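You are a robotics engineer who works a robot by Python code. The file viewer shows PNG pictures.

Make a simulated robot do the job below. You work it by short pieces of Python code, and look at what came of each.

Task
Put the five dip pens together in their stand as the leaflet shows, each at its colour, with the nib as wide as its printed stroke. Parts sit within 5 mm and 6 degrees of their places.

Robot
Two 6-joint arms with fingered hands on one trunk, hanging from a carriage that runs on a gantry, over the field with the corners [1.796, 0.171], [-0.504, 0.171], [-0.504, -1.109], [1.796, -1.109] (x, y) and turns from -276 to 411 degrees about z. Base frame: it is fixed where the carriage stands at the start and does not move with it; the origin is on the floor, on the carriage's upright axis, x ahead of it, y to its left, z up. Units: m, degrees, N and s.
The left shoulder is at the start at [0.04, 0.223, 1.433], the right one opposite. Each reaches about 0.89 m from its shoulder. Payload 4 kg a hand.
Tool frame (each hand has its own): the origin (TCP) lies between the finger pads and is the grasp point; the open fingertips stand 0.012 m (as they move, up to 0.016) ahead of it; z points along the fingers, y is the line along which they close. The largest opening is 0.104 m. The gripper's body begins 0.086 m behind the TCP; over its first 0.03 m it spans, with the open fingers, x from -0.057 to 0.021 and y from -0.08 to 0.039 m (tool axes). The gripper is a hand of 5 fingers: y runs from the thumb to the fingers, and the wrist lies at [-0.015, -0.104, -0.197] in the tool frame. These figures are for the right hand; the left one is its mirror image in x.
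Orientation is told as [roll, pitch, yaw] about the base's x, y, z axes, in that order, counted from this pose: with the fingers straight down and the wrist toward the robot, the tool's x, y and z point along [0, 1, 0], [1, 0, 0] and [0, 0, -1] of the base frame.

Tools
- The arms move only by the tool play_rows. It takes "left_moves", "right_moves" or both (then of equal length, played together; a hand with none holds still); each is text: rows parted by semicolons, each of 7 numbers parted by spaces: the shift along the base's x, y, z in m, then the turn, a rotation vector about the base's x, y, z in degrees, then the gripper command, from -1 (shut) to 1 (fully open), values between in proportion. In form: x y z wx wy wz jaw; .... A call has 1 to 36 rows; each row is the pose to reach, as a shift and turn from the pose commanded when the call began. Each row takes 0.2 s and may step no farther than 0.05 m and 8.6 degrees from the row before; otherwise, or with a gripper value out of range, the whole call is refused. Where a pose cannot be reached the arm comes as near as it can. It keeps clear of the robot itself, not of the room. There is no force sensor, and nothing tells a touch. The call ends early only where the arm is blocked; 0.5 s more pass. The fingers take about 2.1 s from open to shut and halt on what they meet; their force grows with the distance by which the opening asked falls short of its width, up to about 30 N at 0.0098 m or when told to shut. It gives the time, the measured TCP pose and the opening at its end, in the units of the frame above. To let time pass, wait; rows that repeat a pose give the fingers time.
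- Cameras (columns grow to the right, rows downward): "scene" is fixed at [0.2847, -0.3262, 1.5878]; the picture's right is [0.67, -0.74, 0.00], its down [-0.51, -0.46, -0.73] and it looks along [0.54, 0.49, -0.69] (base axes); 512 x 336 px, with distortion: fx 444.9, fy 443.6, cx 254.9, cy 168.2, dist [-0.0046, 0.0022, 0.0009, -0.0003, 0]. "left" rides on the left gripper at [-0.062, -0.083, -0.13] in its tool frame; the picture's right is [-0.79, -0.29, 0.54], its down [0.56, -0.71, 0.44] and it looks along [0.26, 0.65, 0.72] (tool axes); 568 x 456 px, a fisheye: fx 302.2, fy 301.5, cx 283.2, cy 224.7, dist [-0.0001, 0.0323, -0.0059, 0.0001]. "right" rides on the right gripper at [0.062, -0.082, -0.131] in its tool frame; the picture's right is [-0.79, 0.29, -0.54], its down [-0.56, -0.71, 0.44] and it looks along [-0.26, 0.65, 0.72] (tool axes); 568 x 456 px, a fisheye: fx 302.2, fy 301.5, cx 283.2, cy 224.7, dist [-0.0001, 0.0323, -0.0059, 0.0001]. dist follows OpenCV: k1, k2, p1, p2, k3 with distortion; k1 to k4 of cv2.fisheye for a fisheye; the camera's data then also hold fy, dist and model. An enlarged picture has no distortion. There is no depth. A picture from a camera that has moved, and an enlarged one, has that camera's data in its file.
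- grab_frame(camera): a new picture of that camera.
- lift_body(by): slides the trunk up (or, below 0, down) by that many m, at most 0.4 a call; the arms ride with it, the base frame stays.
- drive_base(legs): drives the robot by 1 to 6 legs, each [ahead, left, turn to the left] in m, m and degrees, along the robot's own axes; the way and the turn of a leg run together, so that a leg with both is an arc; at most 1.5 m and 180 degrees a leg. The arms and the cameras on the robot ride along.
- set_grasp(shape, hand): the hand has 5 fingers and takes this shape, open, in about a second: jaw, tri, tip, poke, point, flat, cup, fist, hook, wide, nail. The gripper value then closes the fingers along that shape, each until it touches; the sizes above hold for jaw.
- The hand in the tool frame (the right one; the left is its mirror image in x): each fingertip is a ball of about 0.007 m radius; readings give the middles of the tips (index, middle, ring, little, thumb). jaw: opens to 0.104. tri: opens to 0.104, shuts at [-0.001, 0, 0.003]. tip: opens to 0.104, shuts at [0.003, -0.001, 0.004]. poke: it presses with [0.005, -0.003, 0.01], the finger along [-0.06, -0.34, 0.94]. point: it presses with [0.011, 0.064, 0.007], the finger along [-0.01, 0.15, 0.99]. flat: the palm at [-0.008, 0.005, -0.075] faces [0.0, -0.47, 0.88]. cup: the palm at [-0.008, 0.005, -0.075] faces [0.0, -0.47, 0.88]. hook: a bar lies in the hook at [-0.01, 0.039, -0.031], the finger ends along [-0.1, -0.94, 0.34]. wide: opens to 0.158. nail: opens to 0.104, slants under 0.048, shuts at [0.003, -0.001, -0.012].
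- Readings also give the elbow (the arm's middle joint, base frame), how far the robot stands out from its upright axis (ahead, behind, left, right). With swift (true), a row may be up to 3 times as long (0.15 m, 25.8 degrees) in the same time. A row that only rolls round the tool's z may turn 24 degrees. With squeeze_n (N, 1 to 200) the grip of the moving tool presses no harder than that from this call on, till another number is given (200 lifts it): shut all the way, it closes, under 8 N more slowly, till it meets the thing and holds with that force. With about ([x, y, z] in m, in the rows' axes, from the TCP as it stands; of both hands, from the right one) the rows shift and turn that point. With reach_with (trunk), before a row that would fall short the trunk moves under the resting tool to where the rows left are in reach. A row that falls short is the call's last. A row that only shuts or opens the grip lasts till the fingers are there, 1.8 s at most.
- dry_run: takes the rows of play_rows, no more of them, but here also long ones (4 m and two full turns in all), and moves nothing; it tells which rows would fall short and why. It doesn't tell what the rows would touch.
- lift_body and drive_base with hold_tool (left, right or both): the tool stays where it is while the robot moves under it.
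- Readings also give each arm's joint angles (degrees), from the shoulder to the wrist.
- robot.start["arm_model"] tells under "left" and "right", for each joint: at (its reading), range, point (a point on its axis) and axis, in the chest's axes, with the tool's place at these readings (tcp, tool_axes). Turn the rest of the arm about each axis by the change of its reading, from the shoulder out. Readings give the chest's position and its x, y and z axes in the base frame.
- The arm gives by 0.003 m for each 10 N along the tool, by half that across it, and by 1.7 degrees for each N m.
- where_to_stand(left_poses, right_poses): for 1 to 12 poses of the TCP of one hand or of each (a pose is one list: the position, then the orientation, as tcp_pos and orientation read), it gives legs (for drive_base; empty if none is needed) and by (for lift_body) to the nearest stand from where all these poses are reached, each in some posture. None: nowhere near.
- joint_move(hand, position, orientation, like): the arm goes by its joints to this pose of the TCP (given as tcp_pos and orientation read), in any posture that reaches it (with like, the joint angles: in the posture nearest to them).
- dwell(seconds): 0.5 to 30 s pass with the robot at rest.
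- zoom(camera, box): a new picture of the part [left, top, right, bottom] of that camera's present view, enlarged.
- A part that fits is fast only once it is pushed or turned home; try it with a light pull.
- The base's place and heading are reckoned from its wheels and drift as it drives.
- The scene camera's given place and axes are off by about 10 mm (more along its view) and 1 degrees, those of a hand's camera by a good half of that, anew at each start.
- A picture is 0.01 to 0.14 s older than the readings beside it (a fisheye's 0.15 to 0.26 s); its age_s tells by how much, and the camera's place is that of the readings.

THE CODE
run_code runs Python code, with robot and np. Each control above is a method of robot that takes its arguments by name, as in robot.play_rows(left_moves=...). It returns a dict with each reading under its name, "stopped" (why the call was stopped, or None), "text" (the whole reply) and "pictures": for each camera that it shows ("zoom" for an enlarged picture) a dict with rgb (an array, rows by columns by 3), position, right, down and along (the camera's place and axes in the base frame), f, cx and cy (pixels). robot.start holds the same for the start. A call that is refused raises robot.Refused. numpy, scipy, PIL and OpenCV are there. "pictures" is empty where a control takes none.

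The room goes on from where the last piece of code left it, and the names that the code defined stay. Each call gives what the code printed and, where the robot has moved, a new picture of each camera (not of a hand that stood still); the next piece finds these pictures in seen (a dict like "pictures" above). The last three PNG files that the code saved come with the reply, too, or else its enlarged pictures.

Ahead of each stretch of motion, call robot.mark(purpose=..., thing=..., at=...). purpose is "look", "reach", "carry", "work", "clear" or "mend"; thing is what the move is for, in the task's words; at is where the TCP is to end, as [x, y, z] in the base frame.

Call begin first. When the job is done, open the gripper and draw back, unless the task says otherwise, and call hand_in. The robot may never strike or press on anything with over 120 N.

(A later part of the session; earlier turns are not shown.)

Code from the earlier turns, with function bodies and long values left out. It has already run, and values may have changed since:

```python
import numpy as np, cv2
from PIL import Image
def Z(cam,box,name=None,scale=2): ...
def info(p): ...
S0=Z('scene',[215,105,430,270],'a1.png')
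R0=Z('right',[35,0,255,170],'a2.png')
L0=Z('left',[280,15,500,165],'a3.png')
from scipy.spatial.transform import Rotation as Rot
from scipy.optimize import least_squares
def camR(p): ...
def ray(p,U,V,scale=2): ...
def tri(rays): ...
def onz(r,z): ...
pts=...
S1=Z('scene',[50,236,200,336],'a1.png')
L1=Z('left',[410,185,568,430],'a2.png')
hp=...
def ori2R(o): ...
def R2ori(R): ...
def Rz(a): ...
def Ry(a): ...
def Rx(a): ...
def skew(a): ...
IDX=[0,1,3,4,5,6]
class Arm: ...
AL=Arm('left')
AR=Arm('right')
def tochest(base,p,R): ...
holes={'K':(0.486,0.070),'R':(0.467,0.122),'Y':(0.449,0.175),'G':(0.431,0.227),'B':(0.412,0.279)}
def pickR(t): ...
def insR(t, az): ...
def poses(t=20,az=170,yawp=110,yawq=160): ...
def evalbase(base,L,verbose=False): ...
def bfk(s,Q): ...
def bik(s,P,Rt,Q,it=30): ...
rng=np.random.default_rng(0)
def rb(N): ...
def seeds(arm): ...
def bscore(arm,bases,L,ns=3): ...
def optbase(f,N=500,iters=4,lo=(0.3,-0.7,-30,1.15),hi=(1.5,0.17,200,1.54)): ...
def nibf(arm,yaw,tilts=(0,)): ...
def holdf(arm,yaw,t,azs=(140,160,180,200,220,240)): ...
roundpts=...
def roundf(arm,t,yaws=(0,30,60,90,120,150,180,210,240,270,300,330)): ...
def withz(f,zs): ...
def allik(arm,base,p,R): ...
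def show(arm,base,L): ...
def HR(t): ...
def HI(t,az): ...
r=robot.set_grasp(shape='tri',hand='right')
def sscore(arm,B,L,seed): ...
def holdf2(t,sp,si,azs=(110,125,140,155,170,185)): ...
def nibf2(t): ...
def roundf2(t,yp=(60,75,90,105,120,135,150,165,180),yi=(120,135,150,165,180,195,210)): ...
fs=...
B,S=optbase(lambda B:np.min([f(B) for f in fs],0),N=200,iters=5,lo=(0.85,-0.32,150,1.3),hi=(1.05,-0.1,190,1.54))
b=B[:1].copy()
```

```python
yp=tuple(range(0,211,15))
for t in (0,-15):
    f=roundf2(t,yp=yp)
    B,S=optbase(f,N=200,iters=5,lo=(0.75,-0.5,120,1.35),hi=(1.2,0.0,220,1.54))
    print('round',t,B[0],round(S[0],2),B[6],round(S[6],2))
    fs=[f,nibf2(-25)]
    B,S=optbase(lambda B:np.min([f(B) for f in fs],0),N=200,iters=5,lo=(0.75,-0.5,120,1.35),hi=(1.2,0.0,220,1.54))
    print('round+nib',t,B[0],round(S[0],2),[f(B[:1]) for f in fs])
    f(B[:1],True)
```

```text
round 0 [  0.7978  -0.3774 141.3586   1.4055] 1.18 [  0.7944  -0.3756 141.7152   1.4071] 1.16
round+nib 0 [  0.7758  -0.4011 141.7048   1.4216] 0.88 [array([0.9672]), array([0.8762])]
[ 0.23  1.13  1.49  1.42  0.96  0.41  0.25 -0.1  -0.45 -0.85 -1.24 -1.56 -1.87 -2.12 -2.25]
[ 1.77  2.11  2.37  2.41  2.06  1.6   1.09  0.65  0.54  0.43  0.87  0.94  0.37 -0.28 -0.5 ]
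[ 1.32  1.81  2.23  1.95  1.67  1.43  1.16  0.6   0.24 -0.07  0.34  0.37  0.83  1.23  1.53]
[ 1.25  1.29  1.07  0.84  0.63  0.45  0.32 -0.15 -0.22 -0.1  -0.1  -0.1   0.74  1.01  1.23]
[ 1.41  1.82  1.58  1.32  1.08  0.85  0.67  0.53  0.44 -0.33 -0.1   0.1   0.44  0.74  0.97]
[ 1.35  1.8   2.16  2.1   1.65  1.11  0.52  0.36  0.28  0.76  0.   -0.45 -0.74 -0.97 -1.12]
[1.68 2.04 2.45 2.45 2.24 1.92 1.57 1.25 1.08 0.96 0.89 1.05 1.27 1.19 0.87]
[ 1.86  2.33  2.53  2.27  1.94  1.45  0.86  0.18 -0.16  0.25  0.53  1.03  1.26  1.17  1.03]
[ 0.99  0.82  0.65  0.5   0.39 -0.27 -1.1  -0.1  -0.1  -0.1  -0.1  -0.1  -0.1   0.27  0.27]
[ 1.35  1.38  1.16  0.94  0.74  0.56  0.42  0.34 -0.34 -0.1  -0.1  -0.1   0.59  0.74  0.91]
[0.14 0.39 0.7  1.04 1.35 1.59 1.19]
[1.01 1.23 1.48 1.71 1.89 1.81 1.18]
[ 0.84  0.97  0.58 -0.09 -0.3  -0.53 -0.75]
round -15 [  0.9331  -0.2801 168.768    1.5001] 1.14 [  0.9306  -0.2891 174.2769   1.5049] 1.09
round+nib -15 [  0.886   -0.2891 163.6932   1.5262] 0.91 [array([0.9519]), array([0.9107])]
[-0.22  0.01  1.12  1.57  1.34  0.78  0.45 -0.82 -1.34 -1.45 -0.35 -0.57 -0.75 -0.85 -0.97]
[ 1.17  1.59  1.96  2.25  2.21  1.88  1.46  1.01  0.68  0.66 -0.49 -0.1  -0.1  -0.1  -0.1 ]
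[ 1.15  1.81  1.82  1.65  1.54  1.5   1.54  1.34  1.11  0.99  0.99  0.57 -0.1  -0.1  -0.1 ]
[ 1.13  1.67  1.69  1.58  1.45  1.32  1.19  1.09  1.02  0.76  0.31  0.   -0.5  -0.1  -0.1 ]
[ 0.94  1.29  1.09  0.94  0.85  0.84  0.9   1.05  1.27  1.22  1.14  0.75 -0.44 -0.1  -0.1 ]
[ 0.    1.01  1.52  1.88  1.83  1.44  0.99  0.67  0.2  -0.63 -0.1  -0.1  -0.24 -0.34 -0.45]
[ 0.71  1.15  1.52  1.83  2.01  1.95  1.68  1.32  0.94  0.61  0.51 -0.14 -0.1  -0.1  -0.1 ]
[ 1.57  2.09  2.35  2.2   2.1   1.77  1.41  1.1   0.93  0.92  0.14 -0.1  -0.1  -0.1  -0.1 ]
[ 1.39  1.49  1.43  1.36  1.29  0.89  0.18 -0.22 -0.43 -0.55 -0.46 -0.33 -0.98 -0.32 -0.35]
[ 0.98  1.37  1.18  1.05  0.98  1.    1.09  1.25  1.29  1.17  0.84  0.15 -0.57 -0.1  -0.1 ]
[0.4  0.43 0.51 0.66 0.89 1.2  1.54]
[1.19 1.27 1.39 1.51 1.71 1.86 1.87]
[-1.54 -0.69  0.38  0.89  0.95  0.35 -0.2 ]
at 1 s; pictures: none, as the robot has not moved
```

```python
CAM={}
for h in ('left','right'):
    p=robot.start['pictures'][h];Rt=ori2R(robot.start[h+'_orientation']);t=np.array(robot.start[h+'_tcp_pos'])
    CAM[h]=(Rt.T@(np.array(p['position'])-t),Rt.T@camR(p));print(h,CAM[h])
FD=np.array([-0.0001,0.0323,-0.0059,0.0001])
def fish(Xc):
    r=np.linalg.norm(Xc[...,:2],axis=-1);th=np.arctan2(r,Xc[...,2])
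    td=th*(1+FD[0]*th**2+FD[1]*th**4+FD[2]*th**6+FD[3]*th**8)
    return np.stack([283.2+302.2*td*Xc[...,0]/r,224.7+301.5*td*Xc[...,1]/r],-1)
def obs_search(base,N=400000,top=10):
    Q=rng.uniform([-10,-15,20,-150,-100,-150],[90,40,120,150,100,150],(N,6))
    t,R,Ps,As=bfk(AL,Q)
    Rb=Rz(base[2]);o=np.array([base[0],base[1],base[3]])
    t=t@Rb.T+o;R=Rb@R
    c=t+R@CAM['left'][0];Rc=R@CAM['left'][1]
    T=np.array([(*holes[k],z) for k in 'KB' for z in (0.80,0.98)])
    Xc=np.einsum('nji,nkj->nki',Rc,T[None]-c[:,None]);uv=fish(Xc)
    free=((uv[...,0]>370)|(uv[...,1]<125)|((uv[...,0]>320)&(uv[...,1]<300)))&(uv[...,0]>120)&(uv[...,0]<500)&(uv[...,1]>40)&(uv[...,1]<400)
    ok=free.all(1)&(t[:,1]<-0.06)&(t[:,2]>0.85)&(c[:,2]>0.86)&(np.abs(Q[:,4])>25)
    v=np.array([0.449,0.175,0.9])-c;dist=np.linalg.norm(v,axis=1);az=np.degrees(np.arctan2(v[:,1],v[:,0]));el=np.degrees(np.arcsin(-v[:,2]/dist))
    cost=dist*100+az*0.6+np.abs(el-12)*1.0+np.abs(Q-AL.q0)[:,3:].sum(1)*0.04
    cost[~ok]=1e9
    out=[]
    for i in np.argsort(cost)[:top]:
        print(np.round(Q[i]),'tcp',np.round(t[i],3),np.round(R2ori(R[i])),'cam',np.round(c[i],2),'d,az,el',round(dist[i],2),round(az[i]),round(el[i]),np.round(uv[i]).astype(int).tolist())
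        out.append((Q[i],t[i],R[i]))
    return out
baseH=(0.9075,-0.2034,165,1.433)
OB=obs_search(baseH)
```

```text
left (array([-0.0634, -0.0856, -0.1298]), array([[-0.7882,  0.5599,  0.2555],
       [-0.2902, -0.7042,  0.648 ],
       [ 0.5427,  0.4366,  0.7175]]))
right (array([ 0.061 , -0.0824, -0.1309]), array([[-0.7897, -0.5572, -0.2565],
       [ 0.2882, -0.7062,  0.6467],
       [-0.5415,  0.4368,  0.7183]]))
[ 33.  -1.  29.  78. -66. -32.] tcp [ 0.416 -0.084  0.869] [-68.   5. 143.] cam [ 0.42 -0.21  0.98] d,az,el 0.39 86 12 [[356, 298], [491, 189], [361, 204], [438, 128]]
[ 42.  -5.  35.  42. -91.   8.] tcp [ 0.413 -0.12   0.929] [-63.  42. 131.] cam [ 0.34 -0.17  1.07] d,az,el 0.4 72 26 [[352, 200], [489, 180], [389, 89], [489, 48]]
[ 22.  -1.  42.  84. -93.  51.] tcp [ 0.505 -0.09   0.932] [-158.   54.   87.] cam [ 0.39 -0.21  0.95] d,az,el 0.39 81 7 [[277, 114], [408, 229], [368, 82], [455, 154]]
[  6.  -6.  67.  61. -86.  23.] tcp [ 0.582 -0.093  0.871] [-93.  44. 130.] cam [ 0.5  -0.2   0.97] d,az,el 0.38 97 11 [[304, 103], [493, 88], [368, 54], [484, 42]]
[ 35.   0.  31.  83. -61. -71.] tcp [ 0.358 -0.089  0.874] [-40. -25. 133.] cam [ 0.42 -0.21  0.96] d,az,el 0.39 86 9 [[459, 283], [487, 101], [404, 212], [411, 102]]
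[ 48.  -5.  30.  46. -89.  14.] tcp [ 0.378 -0.088  0.974] [-67.  42. 135.] cam [ 0.3  -0.15  1.11] d,az,el 0.41 66 31 [[320, 250], [441, 255], [372, 142], [469, 117]]
[ 22.  -7.  67.  46. -82.  23.] tcp [ 0.427 -0.083  0.926] [-66.  34. 148.] cam [ 0.38 -0.17  1.07] d,az,el 0.39 79 25 [[329, 267], [474, 250], [388, 170], [489, 135]]
[ 23.  -2.  35.  88. -88.  51.] tcp [ 0.507 -0.074  0.92 ] [-169.   53.   83.] cam [ 0.4  -0.21  0.92] d,az,el 0.38 83 3 [[279, 120], [401, 256], [368, 97], [447, 182]]
[  7.  -1.  74.  92. -85. 107.] tcp [ 0.474 -0.079  0.989] [142.  43.  51.] cam [ 0.4  -0.22  0.94] d,az,el 0.4 83 6 [[299, 61], [327, 228], [386, 96], [405, 203]]
[ -5.  -7.  93.  51. -77.  80.] tcp [ 0.515 -0.112  0.911] [-107.   76.  154.] cam [ 0.45 -0.24  1.  ] d,az,el 0.43 90 13 [[342, 220], [451, 329], [421, 222], [499, 290]]
at 1 s; pictures: none, as the robot has not moved
```

```python
def leg(cur,goal):
    th=goal[2]-cur[2];D=np.array([goal[0]-cur[0],goal[1]-cur[1],0])
    h=np.radians(th/2);s=np.sin(h)/h if abs(h)>1e-6 else 1
    a=Rz(-cur[2]-th/2)@D/s
    return [float(a[0]),float(a[1]),float(th)]
l1=leg((0,0,0),(0.62,-0.03,-70));l2=leg((0.62,-0.03,-70),(0.9075,-0.2034,-195))
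print(l1,l2)
print(robot.where_to_stand(right_poses=[[0.872,0.075,0.776,*R2ori(HR(15))],[*holes['K'],0.87,*R2ori(HI(15,185))]]))
```

```text
[0.559217659984677, 0.35256426851315326, -70.0] [-0.0816431913959518, 0.4047394884079065, -125.0]
{'stopped': None, 'text': 'legs: [[0.45, 0.1679, 0.0], [0.0, 0.0, 30.0]]\nby: -0.1', 'legs': [[0.45, 0.1679, 0.0], [0.0, 0.0, 30.0]], 'by': -0.1, 'pictures': {}}
at 1 s; pictures: scene
```

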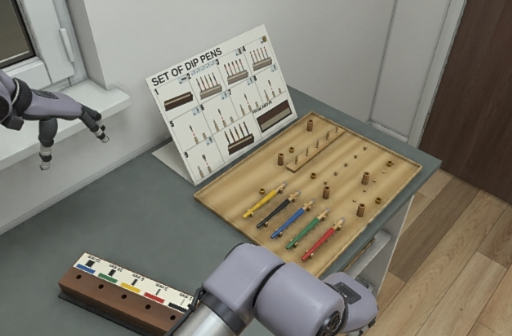

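```python
MOS=[]
for x0 in range(190,430,70):
    for y0 in range(105,290,44):
        MOS.append(robot.zoom(camera='scene',box=[x0,y0,min(x0+85,512),y0+56])['pictures']['zoom'])
for x0,y0 in [(50,245),(105,255),(130,280),(70,280)]:
    MOS.append(robot.zoom(camera='scene',box=[x0,y0,x0+85,y0+56])['pictures']['zoom'])
print(len(MOS),info(MOS[0]))
robot.mark(purpose='reach',thing='blue pen holder',at=[0.872,0.075,0.776])
r=robot.drive_base(legs=[l1])
print(r['text'])
cur=r['robot x, y, heading']
if r['stopped'] is None and np.hypot(cur[0]-0.62,cur[1]+0.03)<0.06:
    r=robot.drive_base(legs=[leg(cur,(0.9075,-0.2034,-195))])
    print(r['text'])
Image.new('RGB',(8,8)).save('a1.png')
```

```text
Traceback (most recent call last):
  File "code23", line 5, in <module>
    MOS.append(robot.zoom(camera='scene',box=[x0,y0,min(x0+85,512),y0+56])['pictures']['zoom'])
               ~~~~~~~~~~^^^^^^^^^^^^^^^^^^^^^^^^^^^^^^^^^^^^^^^^^^^^^^^^^
Refused: 337 is not a number from 0 to 336
at 1 s; pictures: 028_zoom.png, 029_zoom.png, 030_zoom.png
```

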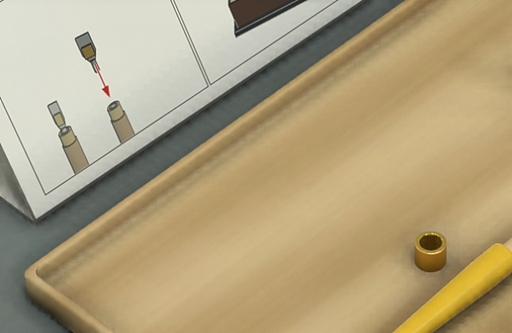

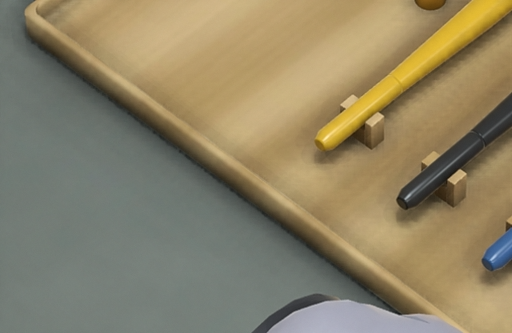

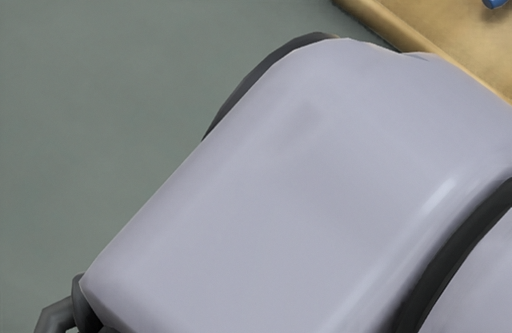

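```python
MOS=[]
for x0 in (225,285,345):
    for y0 in (105,140,175,210):
        MOS.append(robot.zoom(camera='scene',box=[x0,y0,x0+85,y0+56])['pictures']['zoom'])
for x0,y0 in [(50,245),(105,255),(130,280),(70,280)]:
    MOS.append(robot.zoom(camera='scene',box=[x0,y0,x0+85,y0+56])['pictures']['zoom'])
print(len(MOS),info(MOS[0]))
robot.mark(purpose='reach',thing='blue pen holder',at=[0.872,0.075,0.776])
r=robot.drive_base(legs=[l1])
print(r['text'])
cur=r['robot x, y, heading']
if r['stopped'] is None and np.hypot(cur[0]-0.62,cur[1]+0.03)<0.06:
    r=robot.drive_base(legs=[leg(cur,(0.9075,-0.2034,-195))])
    print(r['text'])
Image.new('RGB',(8,8)).save('a1.png')
```

```text
16 {'position': [0.2847, -0.3262, 1.5878], 'right': [0.6746, -0.7382, 0.0], 'down': [-0.5077, -0.4639, -0.726], 'along': [0.5359, 0.4897, -0.6877], 'f': 2632.7, 'cx': 181.4, 'cy': 375.3, 'age_s': 0.114}
clock: 4.8
left_tcp_pos: [1.1137, -0.4164, 1.0473]
left_orientation: [-0.1, 0.0, -71.0]
left_gripper_width: 0.1037
left_shape: jaw
left_fingertips: [[-0.0116, 0.0582, 0.0025], [0.0101, 0.0588, 0.0046], [0.0308, 0.0591, -0.0008], [0.0555, 0.0554, -0.0175], [0.0, -0.0593, 0.0021]]
left_joint angles: [9.0, 18.4, 0.0, 111.5, 16.4, -82.5, 6.7]
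left_elbow: [0.9643, -0.051, 1.1148]
right_tcp_pos: [0.6289, -0.6672, 0.9764]
right_orientation: [-0.1, 0.0, -71.0]
right_gripper_width: 0.1034
right_shape: tri
right_fingertips: [[0.0104, 0.0581, 0.0028], [-0.01, 0.0596, 0.0048], [-0.0262, -0.0073, -0.0554], [-0.0419, -0.0093, -0.0619], [0.0004, -0.0602, 0.002]]
right_joint angles: [19.5, -11.7, 0.0, 84.6, -12.1, -67.3, 1.2]
right_elbow: [0.5295, -0.2642, 1.1264]
trunk travel left (down, up): [-0.686, 0.114]
robot x, y, heading: [0.6146, -0.048, -70.8]
stands out: [0.669, 0.094, 0.415, 0.289]
chest position: [0.6133, -0.0449, 1.4325]
chest axes: [[0.3273, -0.9449, 0.0001], [0.9449, 0.3273, 0.0], [-0.0001, 0.0001, 1.0]]
cut short: leg 1
clock: 10.3
left_tcp_pos: [0.3261, -0.4194, 1.0482]
left_orientation: [0.1, 0.0, 167.0]
left_gripper_width: 0.1037
left_shape: jaw
left_fingertips: [[-0.0116, 0.0582, 0.0025], [0.0101, 0.0588, 0.0046], [0.0308, 0.0591, -0.0008], [0.0555, 0.0554, -0.0175], [0.0, -0.0593, 0.0021]]
left_joint angles: [9.0, 18.4, 0.0, 111.4, 16.4, -82.5, 6.7]
left_elbow: [0.7128, -0.4899, 1.115]
right_tcp_pos: [0.3703, 0.1255, 0.9759]
right_orientation: [-0.1, 0.0, 166.9]
right_gripper_width: 0.1034
right_shape: tri
right_fingertips: [[0.0104, 0.0581, 0.0028], [-0.01, 0.0596, 0.0048], [-0.0262, -0.0073, -0.0554], [-0.0419, -0.0093, -0.0619], [0.0004, -0.0602, 0.002]]
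right_joint angles: [19.5, -11.7, 0.0, 84.6, -12.1, -67.3, 1.2]
right_elbow: [0.7613, -0.0005, 1.1238]
trunk travel left (down, up): [-0.686, 0.114]
robot x, y, heading: [0.9057, -0.1924, 167.3]
stands out: [0.669, 0.094, 0.415, 0.289]
chest position: [0.9058, -0.1903, 1.4324]
chest axes: [[-0.9747, 0.2237, 0.0001], [-0.2237, -0.9747, 0.0], [0.0001, 0.0, 1.0]]
cut short: leg 1
at 10 s; pictures: scene, right, left, a1.png
```

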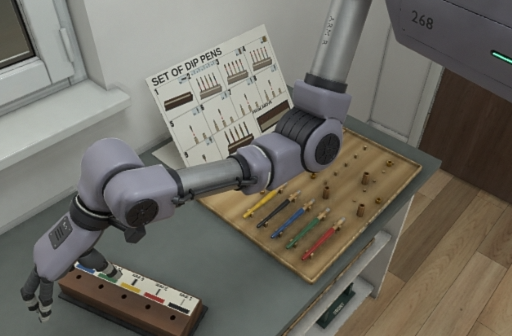

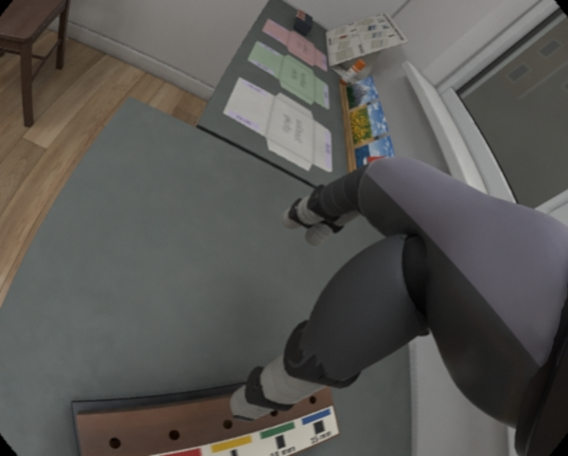

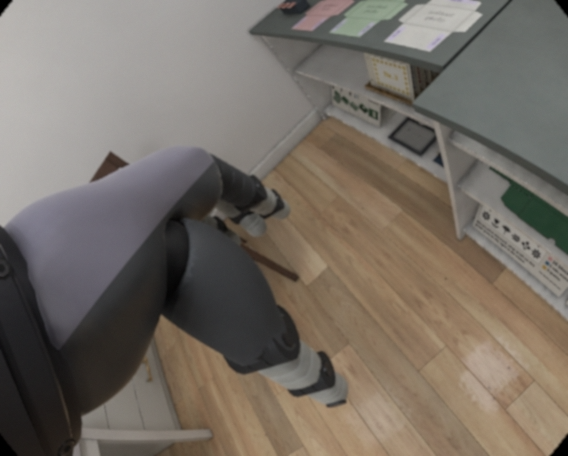

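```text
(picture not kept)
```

```python
LAST=r
def tcp(r,h='right'): return np.array(r[h+'_tcp_pos']),ori2R(r[h+'_orientation'])
def chest(r): 
    A=np.array(r['chest axes']).T;u,_,vt=np.linalg.svd(A);return np.array(r['chest position']),u@vt
def jq(r,h='right'): return np.array(r[h+'_joint angles'])[IDX]
def camchk(r,pics):
    for h,arm in (('left',AL),('right',AR)):
        if h not in pics: continue
        p=pics[h];t,Rt=tcp(r,h);c,Rc=chest(r)
        tf,Rf=arm.fk(jq(r,h));tf=Rc@tf+c;Rf=Rc@Rf
        print(h,'cam in tool',Rt.T@(np.array(p['position'])-t),'rot',np.degrees(Rot.from_matrix(CAM[h][1].T@Rt.T@camR(p)).as_rotvec()).round(2),'fk-tcp',tf-t,np.degrees(Rot.from_matrix(Rf@Rt.T).as_rotvec()).round(2))
camchk(robot.start,robot.start['pictures']);camchk(r,seen)
g=robot.grab_frame(camera='right');print(g.keys(),info(g['pictures']['right']));print(info(seen['right']))
baseH=(0.9058,-0.1903,167.07,1.4324)
show(AR,baseH,[('hp',(0.872,y,0.776),HR(15)) for y in (0.165,-0.015)]+[('hi%s%d'%(k,az),(*holes[k],0.87),HI(15,az)) for k in 'KYB' for az in (170,185)])
```

```text
left cam in tool [-0.0634 -0.0856 -0.1298] rot [ 0. -0.  0.] fk-tcp [-0.001  -0.0007  0.0002] [ 0.02  0.06 -0.09]
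right cam in tool [ 0.061  -0.0824 -0.1309] rot [0. 0. 0.] fk-tcp [-0.0001  0.0007 -0.0001] [ 0.01  0.09 -0.01]
left cam in tool [-0.0627 -0.0823 -0.1304] rot [-0.11 -0.   -0.19] fk-tcp [ 0.0006  0.0011 -0.0006] [ 0.16 -0.09  0.07]
right cam in tool [ 0.062  -0.0826 -0.1313] rot [ 0.25 -0.2  -0.14] fk-tcp [-0.0001  0.0008 -0.0005] [-0.13 -0.05  0.17]
dict_keys(['stopped', 'text', 'taken', 'pictures']) {'position': [0.4367, 0.0462, 1.1071], 'right': [-0.1058, 0.8341, 0.5414], 'down': [0.8115, 0.3872, -0.4378], 'along': [-0.5747, 0.3931, -0.7178], 'f': 302.2, 'cx': 283.2, 'cy': 224.7, 'fy': 301.5, 'dist': [-0.0001, 0.0323, -0.0059, 0.0001], 'model': 'fisheye', 'age_s': 0.189}
{'position': [0.4367, 0.0462, 1.1071], 'right': [-0.1058, 0.8341, 0.5414], 'down': [0.8115, 0.3872, -0.4378], 'along': [-0.5747, 0.3931, -0.7178], 'f': 302.2, 'cx': 283.2, 'cy': 224.7, 'fy': 301.5, 'dist': [-0.0001, 0.0323, -0.0059, 0.0001], 'model': 'fisheye', 'age_s': 0.189}
hp [0.872 0.165 0.776] [ -41.   34.  100.   78.  -58. -128.] 0.07 elb [1.12 0.19 1.2 ] w [0.91 0.27 0.97]
hp [0.872 0.165 0.776] [-39.  35.  75. -87.  57.  25.] 0.078 elb [1.11 0.19 1.19] w [0.91 0.27 0.97]
hp [ 0.872 -0.015  0.776] [ -46.    1.  110.   44.  -66. -127.] 0.084 elb [ 1.14 -0.01  1.17] w [0.91 0.09 0.97]
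hp [ 0.872 -0.015  0.776] [ -45.   14.   90. -115.   54.   37.] 0.071 elb [1.14 0.07 1.17] w [0.91 0.09 0.97]
hiK170 [0.486 0.07  0.87 ] [ -9. -22.  74.  57.  41.  13.] 0.046 elb [ 0.91 -0.09  1.11] w [ 0.66 -0.07  0.91]
hiK170 [0.486 0.07  0.87 ] [  -6.  -13.   52. -132.  -50. -142.] 0.064 elb [ 0.91 -0.04  1.1 ] w [ 0.66 -0.07  0.91]
hiK185 [0.486 0.07  0.87 ] [-13. -17.  80.  50.  25.  19.] 0.028 elb [ 0.94 -0.07  1.1 ] w [ 0.69 -0.02  0.91]
hiK185 [0.486 0.07  0.87 ] [ -11.   -6.   61. -144.  -34. -133.] 0.063 elb [ 0.94 -0.01  1.09] w [ 0.69 -0.02  0.91]
hiY170 [0.449 0.175 0.87 ] [-1. -9. 72. 76. 37.  6.] 0.039 elb [ 0.88 -0.01  1.09] w [0.62 0.04 0.91]
hiY170 [0.449 0.175 0.87 ] [   2.   -3.   48. -124.  -44. -141.] 0.057 elb [0.87 0.03 1.09] w [0.62 0.04 0.91]
hiY185 [0.449 0.175 0.87 ] [-4. -3. 77. 74. 21.  9.] 0.021 elb [0.91 0.02 1.09] w [0.65 0.09 0.91]
hiY185 [0.449 0.175 0.87 ] [  -2.    4.   55. -139.  -29. -127.] 0.051 elb [0.91 0.07 1.09] w [0.65 0.09 0.91]
hiB170 [0.412 0.279 0.87 ] [10.  2. 60. 84. 33.  9.] 0.032 elb [0.83 0.07 1.1 ] w [0.59 0.14 0.91]
hiB170 [0.412 0.279 0.87 ] [  13.    6.   33. -126.  -39. -132.] 0.043 elb [0.82 0.1  1.11] w [0.59 0.14 0.91]
hiB185 [0.412 0.279 0.87 ] [ 7.  6. 62. 70. 18. 22.] 0.016 elb [0.85 0.09 1.1 ] w [0.61 0.19 0.91]
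hiB185 [0.412 0.279 0.87 ] [  10.   14.   40. -148.  -27. -111.] 0.043 elb [0.85 0.13 1.11] w [0.61 0.19 0.91]
at 10 s; pictures: none, as the robot has not moved
```

```python
from scipy.ndimage import map_coordinates, gaussian_filter
from PIL import ImageDraw
DELTA={c:np.zeros(6) for c in ('scene','left','right')}
EPO={0:np.zeros(3),1:np.zeros(3)}   # epoch frame -> world (world = epoch 1)
EPOCH=1
def rv(v): return cv2.Rodrigues(np.asarray(v,float))[0]
def epoT(e,EP=None):
    x=(EP or EPO)[e];c=np.array([0.8,0.1,0]);R=rv([0,0,x[2]])
    return R,c-R@c+np.array([x[0],x[1],0])
def vpose(v,D=None,EP=None):
    d=(D or DELTA)[v['cam']]
    R=v['R']@rv(d[:3]);t=v['pos']+v['R']@d[3:]
    if v['cam']!='scene':
        Re,te=epoT(v['ep'],EP);R=Re@R;t=Re@t+te
    return t,R
def mkview(cam,p,ep=None,imgs=None):
    return dict(cam=cam,pos=np.array(p['position'],float),R=camR(p),ep=EPOCH if ep is None else ep,imgs=imgs or [])
def newview(cam):
    p=robot.grab_frame(camera=cam)['pictures'][cam];v=mkview(cam,p);v['raw']=p['rgb'];return v
def tocam(v,X):
    t,R=vpose(v);return (np.asarray(X,float)-t)@R
def rawpix(v,X):
    Xc=tocam(v,X)
    if v['cam']=='scene': return np.stack([254.9+444.9*Xc[...,0]/Xc[...,2],168.2+443.6*Xc[...,1]/Xc[...,2]],-1)
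    return fish(Xc)
def pin(im,Xc): return np.stack([im['cx']+im['f']*Xc[...,0]/Xc[...,2],im['cy']+im['f']*Xc[...,1]/Xc[...,2]],-1)
def zoomat(v,X,rad=0.015):
    u=rawpix(v,X);dist=np.linalg.norm(tocam(v,X))
    W,H=(512,336) if v['cam']=='scene' else (568,456)
    if not(2<u[0]<W-2 and 2<u[1]<H-2) or tocam(v,X)[2]<0.3*dist: return None
    if v['cam']=='scene': hh=max(28,445*rad/dist);hw=hh*85/56
    else: hh=hw=max(40,302*rad/dist)
    hw=min(hw,W/2);hh=min(hh,H/2)
    x=np.clip(u[0],hw,W-hw);y=np.clip(u[1],hh,H-hh)
    p=robot.zoom(camera=v['cam'],box=[int(x-hw+.5),int(y-hh+.5),int(x+hw),int(y+hh)])['pictures']['zoom']
    assert np.abs(np.array(p['position'])-v['pos']).max()<3e-4,'camera moved'
    v['imgs'].append(p);return p
def sample(v,X):
    # colour at world points X (...,3), from the sharpest stored enlargement holding each
    Xc=tocam(v,X);sh=Xc.shape[:-1];Xc=Xc.reshape(-1,3)
    out=np.zeros((len(Xc),3),np.float32);best=np.full(len(Xc),-1.)
    for im in v['imgs']:
        uv=pin(im,Xc);H,W=im['rgb'].shape[:2]
        ok=(uv[:,0]>1)&(uv[:,0]<W-2)&(uv[:,1]>1)&(uv[:,1]<H-2)&(Xc[:,2]>0)
        sc=im['f']*(1+0.02*ok.mean())
        ok&=sc>best
        if not ok.any(): continue
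        for c in range(3): out[ok,c]=map_coordinates(im['rgb'][...,c].astype(np.float32),[uv[ok,1],uv[ok,0]],order=1)
        best[ok]=sc
    return out.reshape(*sh,3),(best>0).reshape(sh)
def plane(v,C,ex,ey,hx,hy,res):
    xs=np.arange(-hx,hx,res);ys=np.arange(hy,-hy,-res)
    X=np.asarray(C)+xs[None,:,None]*np.asarray(ex)+ys[:,None,None]*np.asarray(ey)
    return sample(v,X)[0].clip(0,255).astype(np.uint8)
def facing(v,C,up=(0,0,1)):
    d=np.asarray(C)-vpose(v)[0];d/=np.linalg.norm(d)
    ex=np.cross(d,up);ex/=np.linalg.norm(ex);return ex,np.cross(ex,d),d
def fitcircle(v,C,r,w=0.002,n=72,arc=None,pol=0,res=5e-5,ez=(0,0,1),fixr=False):
    C=np.array(C,float);ez=np.array(ez,float);ex=np.cross([0,1,0],ez);ex/=np.linalg.norm(ex);ey=np.cross(ez,ex)
    d=vpose(v)[0]-C;a0=np.arctan2(d@ey,d@ex)
    A=np.linspace(0,2*np.pi,n,endpoint=False)
    if arc is not None: A=a0+np.radians(np.concatenate([np.arange(a,b,360/n) for a,b in arc]))
    U=np.cos(A)[:,None]*ex+np.sin(A)[:,None]*ey
    for it,ww in enumerate((w,min(w,0.0009),min(w,0.0006))):
        rs=np.arange(max(r-ww-5e-4,0),r+ww+5e-4,res)
        col,ok=sample(v,C+U[:,None]*rs[None,:,None])
        col=gaussian_filter(col,(0.5,3,0),mode='nearest');g=np.gradient(col,axis=1)
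        m=np.linalg.norm(g,axis=2) if pol==0 else np.maximum(pol*g.mean(2),0)*1.7
        m[:,:8]=0;m[:,-8:]=0
        k=m.argmax(1);s=m.max(1);good=ok.all(1)&(s>0.2*np.median(s))
        if good.sum()<8: return None
        P=np.c_[np.cos(A),np.sin(A)][good]*rs[k][good,None]
        f=lambda x:(np.linalg.norm(P-x[:2],axis=1)-(r if fixr else x[2]))*1e3
        x=least_squares(f,[0,0,r],loss='cauchy',f_scale=0.4 if it==0 else 0.12,x_scale=1e-3).x
        e=f(x);C=C+x[0]*ex+x[1]*ey
        if not fixr: r=x[2]
    pts=C+(P-x[:2])@np.array([ex,ey])
    return dict(C=C,r=r,inl=float((np.abs(e)<0.2).sum()/len(A)),pts=pts,rms=float(np.median(np.abs(e))))
def tile(ims,cols,name='a1.png',labels=None):
    h=max(i.shape[0] for i in ims);w=max(i.shape[1] for i in ims);rows=-(-len(ims)//cols)
    out=Image.new('RGB',(w*min(cols,len(ims)),h*rows))
    for k,i in enumerate(ims):
        out.paste(Image.fromarray(i),((k%cols)*w,(k//cols)*h))
        if labels: ImageDraw.Draw(out).text(((k%cols)*w+2,(k//cols)*h+2),labels[k],fill=(0,255,255))
    out.save(name)
def topview(v,C,half=0.014,res=1.6e-4,fit=None):
    im=plane(v,C,[1,0,0],[0,1,0],half,half,res).copy()
    if fit:
        for p in fit['pts']:
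            q=((p[0]-C[0]+half)/res,(half-(p[1]-C[1]))/res)
            if 0<=q[0]<im.shape[1] and 0<=q[1]<im.shape[0]: im[int(q[1]),int(q[0])]=(0,255,0)
    return im
VS=mkview('scene',MOS[0],imgs=list(MOS))
VR0=mkview('right',R0,0,[R0]);VL0=mkview('left',L0,0,[L0,L1])
FEAT={};OBS=[]
def addpix(v,im,name,U,V,sig=1.5,scale=2):
    d=np.array([((U+.5)/scale-.5-im['cx'])/im['f'],((V+.5)/scale-.5-im['cy'])/im['f'],1]);n=np.linalg.norm(d)
    OBS.append(dict(v=v,name=name,d=d/n,sig=sig/scale/im['f']/n,man=True))
for k,uvs in pts.items():
    FEAT[k]=tri([ray(p,*uv) for p,uv in zip([S0,R0,L0],uvs)])[0]
    for v,im,uv in zip([VS,VR0,VL0],[S0,R0,L0],uvs): addpix(v,im,k,*uv,sig=2.5)
for k,uvs in hp.items():
    FEAT[k]=tri([ray(p,*uv) for p,uv in zip([S1,L1],uvs)])[0]
    for v,im,uv in zip([VS,VL0],[S1,L1],uvs): addpix(v,im,k,*uv,sig=2.5)
def bundle(verbose=True):
    cams=list(DELTA);eps=[e for e in EPO if e!=1]
    names=sorted({o['name'] for o in OBS});ni={n:i for i,n in enumerate(names)}
    views=[];vi=[]
    for o in OBS:
        for j,v in enumerate(views):
            if v is o['v']: break
        else: views.append(o['v']);j=len(views)-1
        vi.append(j)
    vi=np.array(vi);fi=np.array([ni[o['name']] for o in OBS]);Dd=np.array([o['d'] for o in OBS]);sg=np.array([o['sig'] for o in OBS])
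    E1=np.cross(Dd,[0,1,0]);E1/=np.linalg.norm(E1,axis=1)[:,None];E2=np.cross(Dd,E1)
    x0=np.concatenate([DELTA[c] for c in cams]+[EPO[e] for e in eps]+[FEAT[n] for n in names])
    nc=18+3*len(eps);F0=x0[nc:].copy()
    pri=np.r_[[0.02]*3,[0.02]*3,[0.012]*3,[0.006]*3,[0.012]*3,[0.006]*3,[0.02,0.02,0.02]*len(eps)]
    def unpack(x):
        D={c:x[6*i:6*i+6] for i,c in enumerate(cams)};EP={1:np.zeros(3)}
        for i,e in enumerate(eps): EP[e]=x[18+3*i:21+3*i]
        return D,EP,x[nc:].reshape(-1,3)
    def res(x):
        D,EP,F=unpack(x);ps=[vpose(v,D,EP) for v in views]
        T=np.array([p[0] for p in ps])[vi];R=np.array([p[1] for p in ps])[vi]
        Xc=np.einsum('nji,nj->ni',R,F[fi]-T);Xc/=np.linalg.norm(Xc,axis=1)[:,None]
        return np.r_[(Xc*E1).sum(1)/sg,(Xc*E2).sum(1)/sg,x[:nc]/pri,(x[nc:]-F0)/0.2]
    s=least_squares(res,x0,loss='soft_l1',f_scale=2,x_scale=1e-3)
    D,EP,F=unpack(s.x)
    for c in cams: DELTA[c]=D[c].copy()
    for e in eps: EPO[e]=EP[e].copy()
    for n in names: FEAT[n]=F[ni[n]].copy()
    r=res(s.x);n=len(OBS);e=np.hypot(r[:n],r[n:2*n])
    cov=np.linalg.inv(s.jac.T@s.jac);sd=np.sqrt(np.diag(cov))
    for o,ee in zip(OBS,e):
        o['err']=ee;o['mm']=ee*o['sig']*np.linalg.norm(FEAT[o['name']]-vpose(o['v'])[0])*1e3
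    if verbose:
        for i,c in enumerate(cams): print(c,np.degrees(DELTA[c][:3]).round(2),(DELTA[c][3:]*1e3).round(1),'sd',np.degrees(sd[6*i:6*i+3]).round(2),(sd[6*i+3:6*i+6]*1e3).round(1))
        for e_ in eps: print('epoch',e_,(EPO[e_][:2]*1e3).round(1),round(np.degrees(EPO[e_][2]),2))
        print('mm per view',[(v['cam'][0],int((vi==j).sum()),round(float(np.sqrt(np.mean([o['mm']**2 for o in OBS if o['v'] is v]))),2)) for j,v in enumerate(views)])
        print('worst',[(OBS[i]['name'],int(vi[i]),round(float(OBS[i]['mm']),2)) for i in np.argsort(-e)[:5]])
    global FSD
    FSD={n:sd[nc+3*ni[n]:nc+3*ni[n]+3] for n in names}
bundle()
for k in FEAT: print(k,FEAT[k],FSD[k])
ims=[topview(VS,FEAT[k]) for k in ['G1','G2','G3','G4','G5','F1','F2','F3','F4','F5','hB','hG','hY','hR','hK']]
tile(ims,5)
```

```text
scene [ 0.11 -0.32 -0.38] [-0.7 -0.3 -3.9] sd [0.5  0.67 0.68] [14.7 11.4 13.6]
left [-0.45  0.34  0.21] [-0.1 -0.8 -1. ] sd [0.48 0.49 0.44] [5.2 5.1 4.7]
right [0.32 0.49 0.13] [-1.2  0.   1. ] sd [0.48 0.51 0.45] [5.1 4.8 4.9]
epoch 0 [3.1 0.9] -0.47
mm per view [('s', 27, 0.59), ('r', 19, 0.52), ('l', 27, 0.42)]
worst [('Rh', 1, 1.26), ('Yh', 0, 1.44), ('Rh', 0, 1.26), ('G1', 2, 1.3), ('G4', 1, 1.06)]
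G1 [1.165  0.2699 0.79  ] [0.0212 0.0178 0.0106]
G2 [0.9908 0.2347 0.7918] [0.0184 0.0164 0.0095]
G3 [0.9723 0.068  0.7927] [0.0177 0.0155 0.0092]
G4 [1.0863 0.0247 0.7913] [0.0193 0.016  0.0099]
G5 [ 0.9827 -0.0279  0.7928] [0.0178 0.0153 0.0094]
F1 [1.0518 0.2459 0.7682] [0.0194 0.0169 0.0102]
F2 [0.8722 0.1961 0.7709] [0.0169 0.0157 0.0091]
F3 [1.008  0.1357 0.7695] [0.0184 0.016  0.0098]
F4 [1.191  0.0131 0.7678] [0.021  0.0168 0.0109]
F5 [ 1.0496 -0.0388  0.7686] [0.0188 0.0157 0.0101]
Yt [0.7729 0.1653 0.7743] [0.0159 0.0151 0.0086]
Kt [0.7744 0.1208 0.7731] [0.0158 0.0149 0.0086]
Bt [0.7745 0.0756 0.773 ] [0.0157 0.0148 0.0087]
Gt [0.7749 0.0306 0.7731] [0.0156 0.0146 0.0087]
Rt [ 0.7753 -0.0146  0.7735] [0.0156 0.0145 0.0088]
Yh [0.9318 0.1668 0.7723] [0.0175 0.0157 0.0094]
Rh [ 0.9347 -0.013   0.7721] [0.0173 0.0151 0.0095]
N1 [1.0125 0.1973 0.7669] [0.0186 0.0163 0.0099]
N5 [1.2048 0.1991 0.7648] [0.0217 0.0176 0.0111]
hB [0.41   0.2828 0.8038] [0.015  0.0157 0.0081]
hG [0.4283 0.2303 0.8037] [0.0147 0.0153 0.0079]
hY [0.4468 0.1779 0.8034] [0.0145 0.015  0.0078]
hR [0.4653 0.1252 0.8033] [0.0144 0.0147 0.0077]
hK [0.4837 0.0724 0.8031] [0.0143 0.0144 0.0077]
c1 [0.3737 0.3024 0.8028] [0.0151 0.016  0.0082]
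c2 [0.453  0.3302 0.8035] [0.0152 0.016  0.0083]
b1 [0.3628 0.3048 0.7626] [0.0152 0.0161 0.0088]
at 10 s; pictures: a1.png
```

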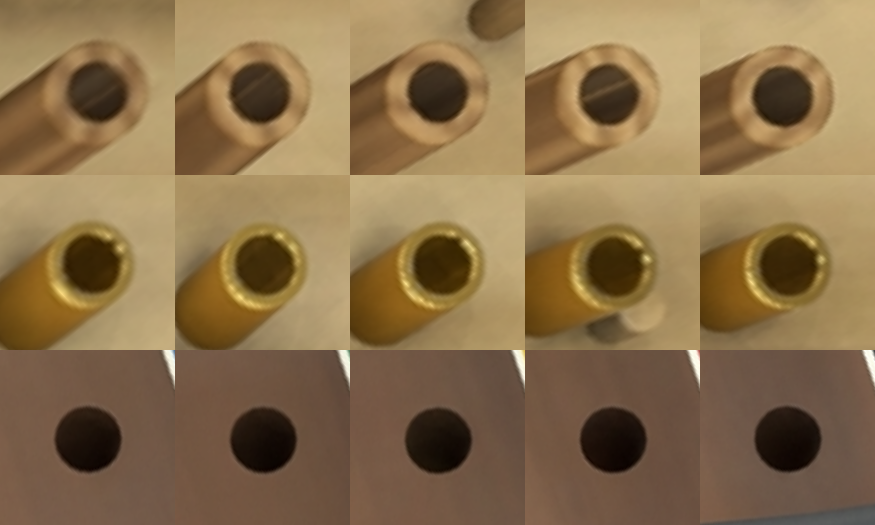

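```python
CIR={**{'h'+k:0.0053 for k in 'BGYRK'},**{'G%d'%i:0.0049 for i in range(1,6)},**{'F%d'%i:0.0048 for i in range(1,6)}}
def addX(v,name,X,sig_mm=0.12):
    global OBS
    Xc=tocam(v,X);n=np.linalg.norm(Xc)
    OBS=[o for o in OBS if not(o['v'] is v and o['name']==name)]
    OBS.append(dict(v=v,name=name,d=Xc/n,sig=np.hypot(sig_mm*1e-3/n,1.2e-4)))
    if name not in FEAT: FEAT[name]=np.array(X)
def observe(v,names,zoom=True,w=0.003,out='a1.png',minin=0.6,add=True):
    ims=[];lab=[];res={}
    for k in names:
        if zoom and zoomat(v,FEAT[k],0.02) is None: continue
        C=FEAT[k].copy()
        # coarse search for a dark disc
        half=0.018;rs=3e-4
        im=plane(v,C,[1,0,0],[0,1,0],half,half,rs).astype(np.float32).mean(2)
        if (im==0).mean()>0.5: continue
        im[im==0]=np.median(im)
        yy,xx=np.mgrid[-24:25,-24:25]*rs;rr=np.hypot(xx,yy)
        a=((rr<CIR[k])&(rr>CIR[k]-0.002))*1.;b=((rr>CIR[k])&(rr<CIR[k]+0.0016))*1.
        cc=cv2.filter2D(np.log(im+20),-1,(b/b.sum()-a/a.sum()).astype(np.float32))
        n=len(cc);yy,xx=np.mgrid[0:n,0:n];cc[np.hypot(xx*rs-half,yy*rs-half)>w]=-9
        j,i=np.unravel_index(cc.argmax(),cc.shape);C=C+[i*rs-half,half-j*rs,0]
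        f=fitcircle(v,C,CIR[k],w=0.001,pol=1)
        if f is None: continue
        good=f['inl']>=minin and abs(f['r']-CIR[k])<0.0005
        ims.append(topview(v,FEAT[k],half=0.012,res=2e-4,fit=f));lab.append('%s %.2f %.2f %s'%(k,f['r']*1e3,f['inl'],'' if good else 'X'))
        if good:
            res[k]=f
            if add: addX(v,k,f['C'],0.25 if k[0]=='F' else 0.12)
    if ims and out: tile(ims,8,out,lab)
    else: Image.new('RGB',(8,8)).save('a1.png')
    return res
observe(VS,list(CIR),zoom=False,out='a1.png')
VR1=newview('right');observe(VR1,['hK','hR','hY','hG','hB'],w=0.012,out='a2.png')
observe(VL0,['hK','hR','hY','hG','hB'],zoom=False,out='a3.png')
bundle()
for k in ['hB','hK','Bt','G3']: print(k,FEAT[k],FSD[k])
```

```text
scene [ 0.17 -0.61 -0.89] [ 5.6 -5.8 -0.8] sd [0.43 0.42 0.35] [6.5 8.7 9.9]
left [-0.28  0.2   0.23] [-0.8 -2.  -1. ] sd [0.38 0.42 0.36] [5.  4.8 4.3]
right [0.51 0.71 0.38] [-2.5 -0.6  2. ] sd [0.41 0.29 0.37] [4.7 4.5 4.6]
epoch 0 [7.7 4.3] 0.13
mm per view [('r', 19, 0.57), ('l', 27, 0.48), ('s', 27, 0.44), ('r', 4, 0.03)]
worst [('Yh', 2, 1.52), ('G1', 1, 1.55), ('G5', 0, 1.18), ('Rh', 0, 1.07), ('G3', 0, 0.91)]
hB [0.4149 0.2825 0.8045] [0.0053 0.0084 0.0075]
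hK [0.4909 0.0729 0.804 ] [0.0047 0.0055 0.0075]
Bt [0.7817 0.0788 0.7748] [0.0076 0.0062 0.0083]
G3 [0.9802 0.0729 0.7948] [0.0108 0.007  0.0085]
at 10 s; pictures: a1.png, a2.png, a3.png
```

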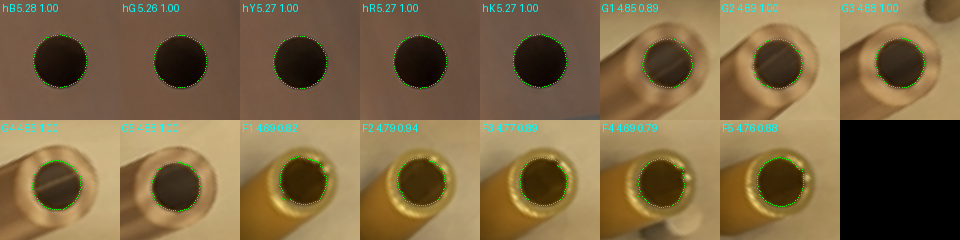

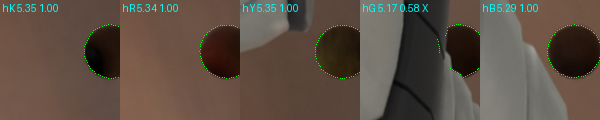

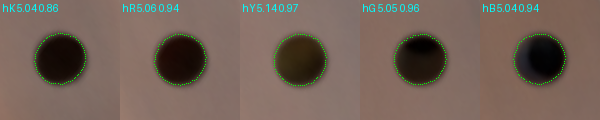

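```python
from scipy.spatial.transform import Slerp
Mx=np.diag([-1,1,1.])
Ravg=CAM['right'][1]+Mx@CAM['left'][1]@Mx;u,_,vt=np.linalg.svd(Ravg);Ravg=u@vt
MNOM={'right':(np.array([0.0617,-0.0823,-0.131]),Ravg),'left':(np.array([-0.0622,-0.083,-0.130]),Mx@Ravg@Mx)}
def handpose(h='right',v=None):
    v=v or newview(h)
    R=v['R']@MNOM[h][1].T;t=v['pos']-R@MNOM[h][0]
    Re,te=epoT(v['ep']);return Re@t+te,Re@R
def jawof(w): return float(np.clip(2*w/0.104-1,-1,1))
JAW={'right':1.0,'left':1.0}
def fmt(poses,p0,R0):
    Re,_=epoT(EPOCH);rows=[]
    for p,R,j in poses:
        w=np.degrees(Rot.from_matrix(Re.T@R@R0.T@Re).as_rotvec());d=Re.T@(p-p0)
        rows.append('%.5f %.5f %.5f %.3f %.3f %.3f %.3f'%(*d,*w,j))
    return '; '.join(rows)
def interp(way,n=None,dp=0.04,da=7.5,ease=True,smooth=True):
    # way: list of (p,R,jaw), first is the present pose; returns evenly timed rows on a rounded path
    D=[];
    for a,b in zip(way[:-1],way[1:]):
        ang=np.degrees(Rot.from_matrix(b[1]@a[1].T).magnitude())
        D.append(max(np.linalg.norm(b[0]-a[0])/dp,ang/da,1e-3))
    S=np.r_[0,np.cumsum(D)];tot=S[-1]
    if n is None: n=int(np.ceil(tot+(1.2 if ease else 0)))
    n=max(n,1)
    sp=np.ones(n)
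    if ease and n>=3: sp[0]=0.5;sp[-1]=0.4
    s=np.clip(np.cumsum(sp)/sp.sum()*tot,0,tot)
    sl=Slerp(S,Rot.from_matrix([w[1] for w in way]));P=np.array([w[0] for w in way]);J=[w[2] for w in way]
    ps=np.array([np.interp(s,S,P[:,i]) for i in range(3)]).T
    if smooth and len(way)>2 and n>3:
        q=np.r_[[P[0]],ps];ps[:-1]=0.2*q[:-2]+0.6*q[1:-1]+0.2*q[2:]
    return [(p,R,float(j)) for p,R,j in zip(ps,sl(s).as_matrix(),np.interp(s,S,J))]
def curbase():
    c,Rc=chest(LAST);Re,te=epoT(EPOCH);c=Re@c+te;Rc=Re@Rc
    return (c[0],c[1],np.degrees(np.arctan2(Rc[1,0],Rc[0,0])),c[2])
def track(rows,h='right',q=None,every=3,base=None):
    arm=AR if h=='right' else AL;q=jq(LAST,h) if q is None else q;b=base or curbase();ms=9;mm=999;me=0;mdq=0
    for i,(p,R,j) in enumerate(rows):
        q2,e,sv,Ps=arm.ik(*tochest(b,p,R),q);mdq=max(mdq,np.abs(q2-q).max());q=q2
        ms=min(ms,sv);me=max(me,e);mm=min(mm,np.minimum(q-arm.rng[:,0],arm.rng[:,1]-q).min())
        if every and (i%every==every-1 or i==len(rows)-1):
            W=Ps@Rz(b[2]).T+[b[0],b[1],b[3]];print('  ',i,p.round(3),np.round(q),round(e,4),round(sv,3),'elb',W[2].round(2),'w',W[4].round(2))
    print('track',h,len(rows),'rows: min sv %.3f margin %.0f err %.4f max dq %.0f'%(ms,mm,me,mdq));return q
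def brief(r):
    print('t',r['clock'],'stopped',r['stopped'],'tcp',r['right_tcp_pos'],r['right_orientation'],'w',r['right_gripper_width'],'q',r['right_joint angles'],'chest z',r['chest position'][2])
    keys=set(robot.start)|{'text'}
    for l in r['text'].split('\n'):
        if l.split(':')[0] not in keys: print('  !',l)
def play(right=None,left=None,dry=False,start=None,**kw):
    global LAST
    a={}
    if right: a['right_moves']=fmt(right,*(start or handpose('right')))
    if left: a['left_moves']=fmt(left,*handpose('left'))
    if dry: r=robot.dry_run(**a);print(r['text']);return r
    r=robot.play_rows(**a,**kw);LAST=r
    if right: JAW['right']=right[-1][2]
    brief(r)
    if right:
        p,R=handpose('right');print('  off target mm',((p-right[-1][0])*1e3).round(2),'deg',np.degrees(Rot.from_matrix(R@right[-1][1].T).as_rotvec()).round(2))
    return r
def here(h='right'):
    p,R=handpose(h);return (p,R,JAW[h])
print(handpose('right'),handpose('left')[0])
OB=obs_search(curbase(),N=600000,top=12)
```

```text
(array([0.3701, 0.1246, 0.9761]), array([[-0.2226, -0.9749, -0.0009],
       [-0.9749,  0.2226, -0.0009],
       [ 0.0011,  0.0006, -1.    ]])) [ 0.3256 -0.4188  1.0485]
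[ 36.  -0.  22.  70. -79.  15.] tcp [ 0.451 -0.109  0.881] [-98.  49. 135.] cam [ 0.37 -0.22  0.97] d,az,el 0.41 78 10 [[321, 230], [475, 270], [387, 158], [493, 174]]
[ 30.  -3.  28.  93. -94.  46.] tcp [ 0.481 -0.062  0.975] [-163.   44.   87.] cam [ 0.38 -0.19  0.96] d,az,el 0.38 79 9 [[193, 98], [327, 214], [297, 62], [386, 136]]
[ 32.  -2.  39.  53. -87.   1.] tcp [ 0.45  -0.136  0.884] [-71.  35. 132.] cam [ 0.38 -0.21  1.02] d,az,el 0.41 80 17 [[350, 191], [498, 149], [380, 96], [478, 53]]
[ 33.   5.  38.  66. -82.  24.] tcp [ 0.391 -0.167  0.904] [-86.  49. 146.] cam [ 0.32 -0.27  1.02] d,az,el 0.48 74 14 [[347, 271], [472, 304], [406, 201], [499, 213]]
[  32.    1.   31. -116.  100.  -83.] tcp [ 0.431 -0.075  0.985] [107.  51.   2.] cam [ 0.3  -0.19  0.99] d,az,el 0.4 68 13 [[361, 135], [346, 291], [468, 189], [465, 305]]
[ 24.  -3.  51.  80. -61. -55.] tcp [ 0.377 -0.068  0.9  ] [-49. -25. 140.] cam [ 0.44 -0.2   0.99] d,az,el 0.38 89 13 [[430, 340], [485, 161], [395, 253], [417, 143]]
[ 32.   3.  29.  64. -89.   2.] tcp [ 0.484 -0.174  0.87 ] [-87.  41. 128.] cam [ 0.4  -0.27  0.98] d,az,el 0.45 83 10 [[349, 160], [496, 149], [385, 88], [485, 72]]
[ 35.  -1.  41.  74. -74. -73.] tcp [ 0.362 -0.096  0.909] [-29. -29. 113.] cam [ 0.41 -0.23  0.99] d,az,el 0.42 85 13 [[429, 269], [417, 108], [360, 214], [343, 114]]
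[  34.    1.   20. -107.   97.  -89.] tcp [ 0.422 -0.069  0.984] [117.  46.  15.] cam [ 0.31 -0.19  0.97] d,az,el 0.4 69 9 [[339, 109], [325, 268], [446, 160], [441, 275]]
[ 13. -10.  72.  49. -55. -39.] tcp [ 0.396 -0.074  0.88 ] [-33. -17. 141.] cam [ 0.48 -0.17  0.99] d,az,el 0.35 95 15 [[452, 279], [488, 77], [425, 182], [431, 64]]
[  8.  -2.  84.  62. -93.  93.] tcp [ 0.475 -0.113  0.956] [169.  79.  65.] cam [ 0.38 -0.24  1.01] d,az,el 0.43 80 15 [[325, 180], [397, 306], [419, 186], [476, 271]]
[ 40.  -2.  36.  64. -79. -78.] tcp [ 0.36  -0.112  0.906] [-22. -23. 101.] cam [ 0.4  -0.24  1.01] d,az,el 0.43 83 14 [[401, 227], [374, 79], [324, 184], [296, 89]]
at 10 s; pictures: none, as the robot has not moved
```

```python
def fkw(arm,q,base=None):
    b=base or curbase();t,R=arm.fk(np.array(q,float));Rb=Rz(b[2]);return Rb@t+[b[0],b[1],b[3]],Rb@R
def predview(h,p,R): return dict(cam=h,pos=p+R@MNOM[h][0],R=R@MNOM[h][1],ep=1,imgs=[])
for q in [(36,0,38,55,-88,8),(36,0,38,58,-84,4),(37,1,38,60,-82,0),(38,0,38,62,-84,10)]:
    p,R=fkw(AL,q);v=predview('left',p,R)
    print(q,p,R2ori(R).round(),v['pos'],rawpix(v,np.array([FEAT['h'+k]+[0,0,z] for k in 'KB' for z in (0,0.17)])).round().tolist())
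hov=(np.array([0.88,0.079,0.86]),HR(15))
qh,e,sv,_=AR.ik(*tochest(curbase(),*hov),np.array([-44,15,106,60,-62,-128.]));print(qh,e,sv)
q0=jq(LAST)
for s in np.linspace(0,1,9):
    p,R=fkw(AR,q0+(qh-q0)*s);v=predview('right',p,R)
    print(round(s,2),p,R2ori(R).round(),[rawpix(v,FEAT[k]).round().tolist() for k in ('hK','hB','Rt','Yt','G5','G2')])
```

```text
(36, 0, 38, 55, -88, 8) [ 0.4169 -0.146   0.9087] [-73.  39. 136.] [ 0.3451 -0.2241  1.0369] [[359.0, 222.0], [488.0, 209.0], [396.0, 127.0], [488.0, 103.0]]
(36, 0, 38, 58, -84, 4) [ 0.4039 -0.1346  0.9103] [-72.  33. 138.] [ 0.3457 -0.2226  1.039 ] [[355.0, 249.0], [482.0, 227.0], [388.0, 152.0], [476.0, 121.0]]
(37, 1, 38, 60, -82, 0) [ 0.3845 -0.1381  0.9179] [-70.  28. 140.] [ 0.339  -0.231   1.0482] [[361.0, 269.0], [482.0, 239.0], [387.0, 172.0], [470.0, 135.0]]
(38, 0, 38, 62, -84, 10) [ 0.3836 -0.1177  0.9409] [-78.  34. 139.] [ 0.3236 -0.2162  1.0608] [[323.0, 279.0], [445.0, 273.0], [367.0, 184.0], [456.0, 163.0]]
[ -55.663    30.4621  125.7011   61.5934  -57.043  -110.468 ] 5.482126290815072e-06 0.06416701023128434
0.0 [0.3703 0.1263 0.9753] [  0.   0. 167.] [[113.0, 442.0], [312.0, 399.0], [2.0, 662.0], [179.0, 671.0], [9.0, 775.0], [233.0, 767.0]]
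0.12 [0.438  0.146  0.9172] [ -4.   3. 178.] [[100.0, 328.0], [328.0, 352.0], [-115.0, 566.0], [93.0, 644.0], [-142.0, 699.0], [126.0, 773.0]]
0.25 [0.5084 0.1599 0.8733] [  -7.    6. -170.] [[159.0, 201.0], [363.0, 308.0], [-186.0, 405.0], [22.0, 582.0], [-274.0, 553.0], [12.0, 749.0]]
0.38 [0.5786 0.1672 0.843 ] [  -9.    8. -158.] [[263.0, 132.0], [406.0, 288.0], [-156.0, 213.0], [-4.0, 484.0], [-338.0, 344.0], [-97.0, 689.0]]
0.5 [0.6465 0.167  0.8252] [ -10.    9. -144.] [[354.0, 136.0], [441.0, 301.0], [-21.0, 80.0], [44.0, 381.0], [-290.0, 131.0], [-177.0, 596.0]]
0.62 [0.7106 0.1583 0.8187] [ -11.   10. -130.] [[412.0, 185.0], [459.0, 342.0], [135.0, 54.0], [144.0, 326.0], [-147.0, -4.0], [-205.0, 494.0]]
0.75 [0.7708 0.1406 0.8225] [ -11.    8. -116.] [[439.0, 256.0], [460.0, 402.0], [245.0, 105.0], [227.0, 336.0], [11.0, -26.0], [-176.0, 421.0]]
0.88 [0.8271 0.1139 0.8362] [ -12.    5. -103.] [[439.0, 337.0], [443.0, 472.0], [299.0, 188.0], [263.0, 387.0], [123.0, 27.0], [-124.0, 403.0]]
1.0 [0.88  0.079 0.86 ] [-15.   0. -90.] [[417.0, 421.0], [410.0, 549.0], [307.0, 281.0], [256.0, 456.0], [174.0, 112.0], [-92.0, 435.0]]
at 10 s; pictures: none, as the robot has not moved
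```

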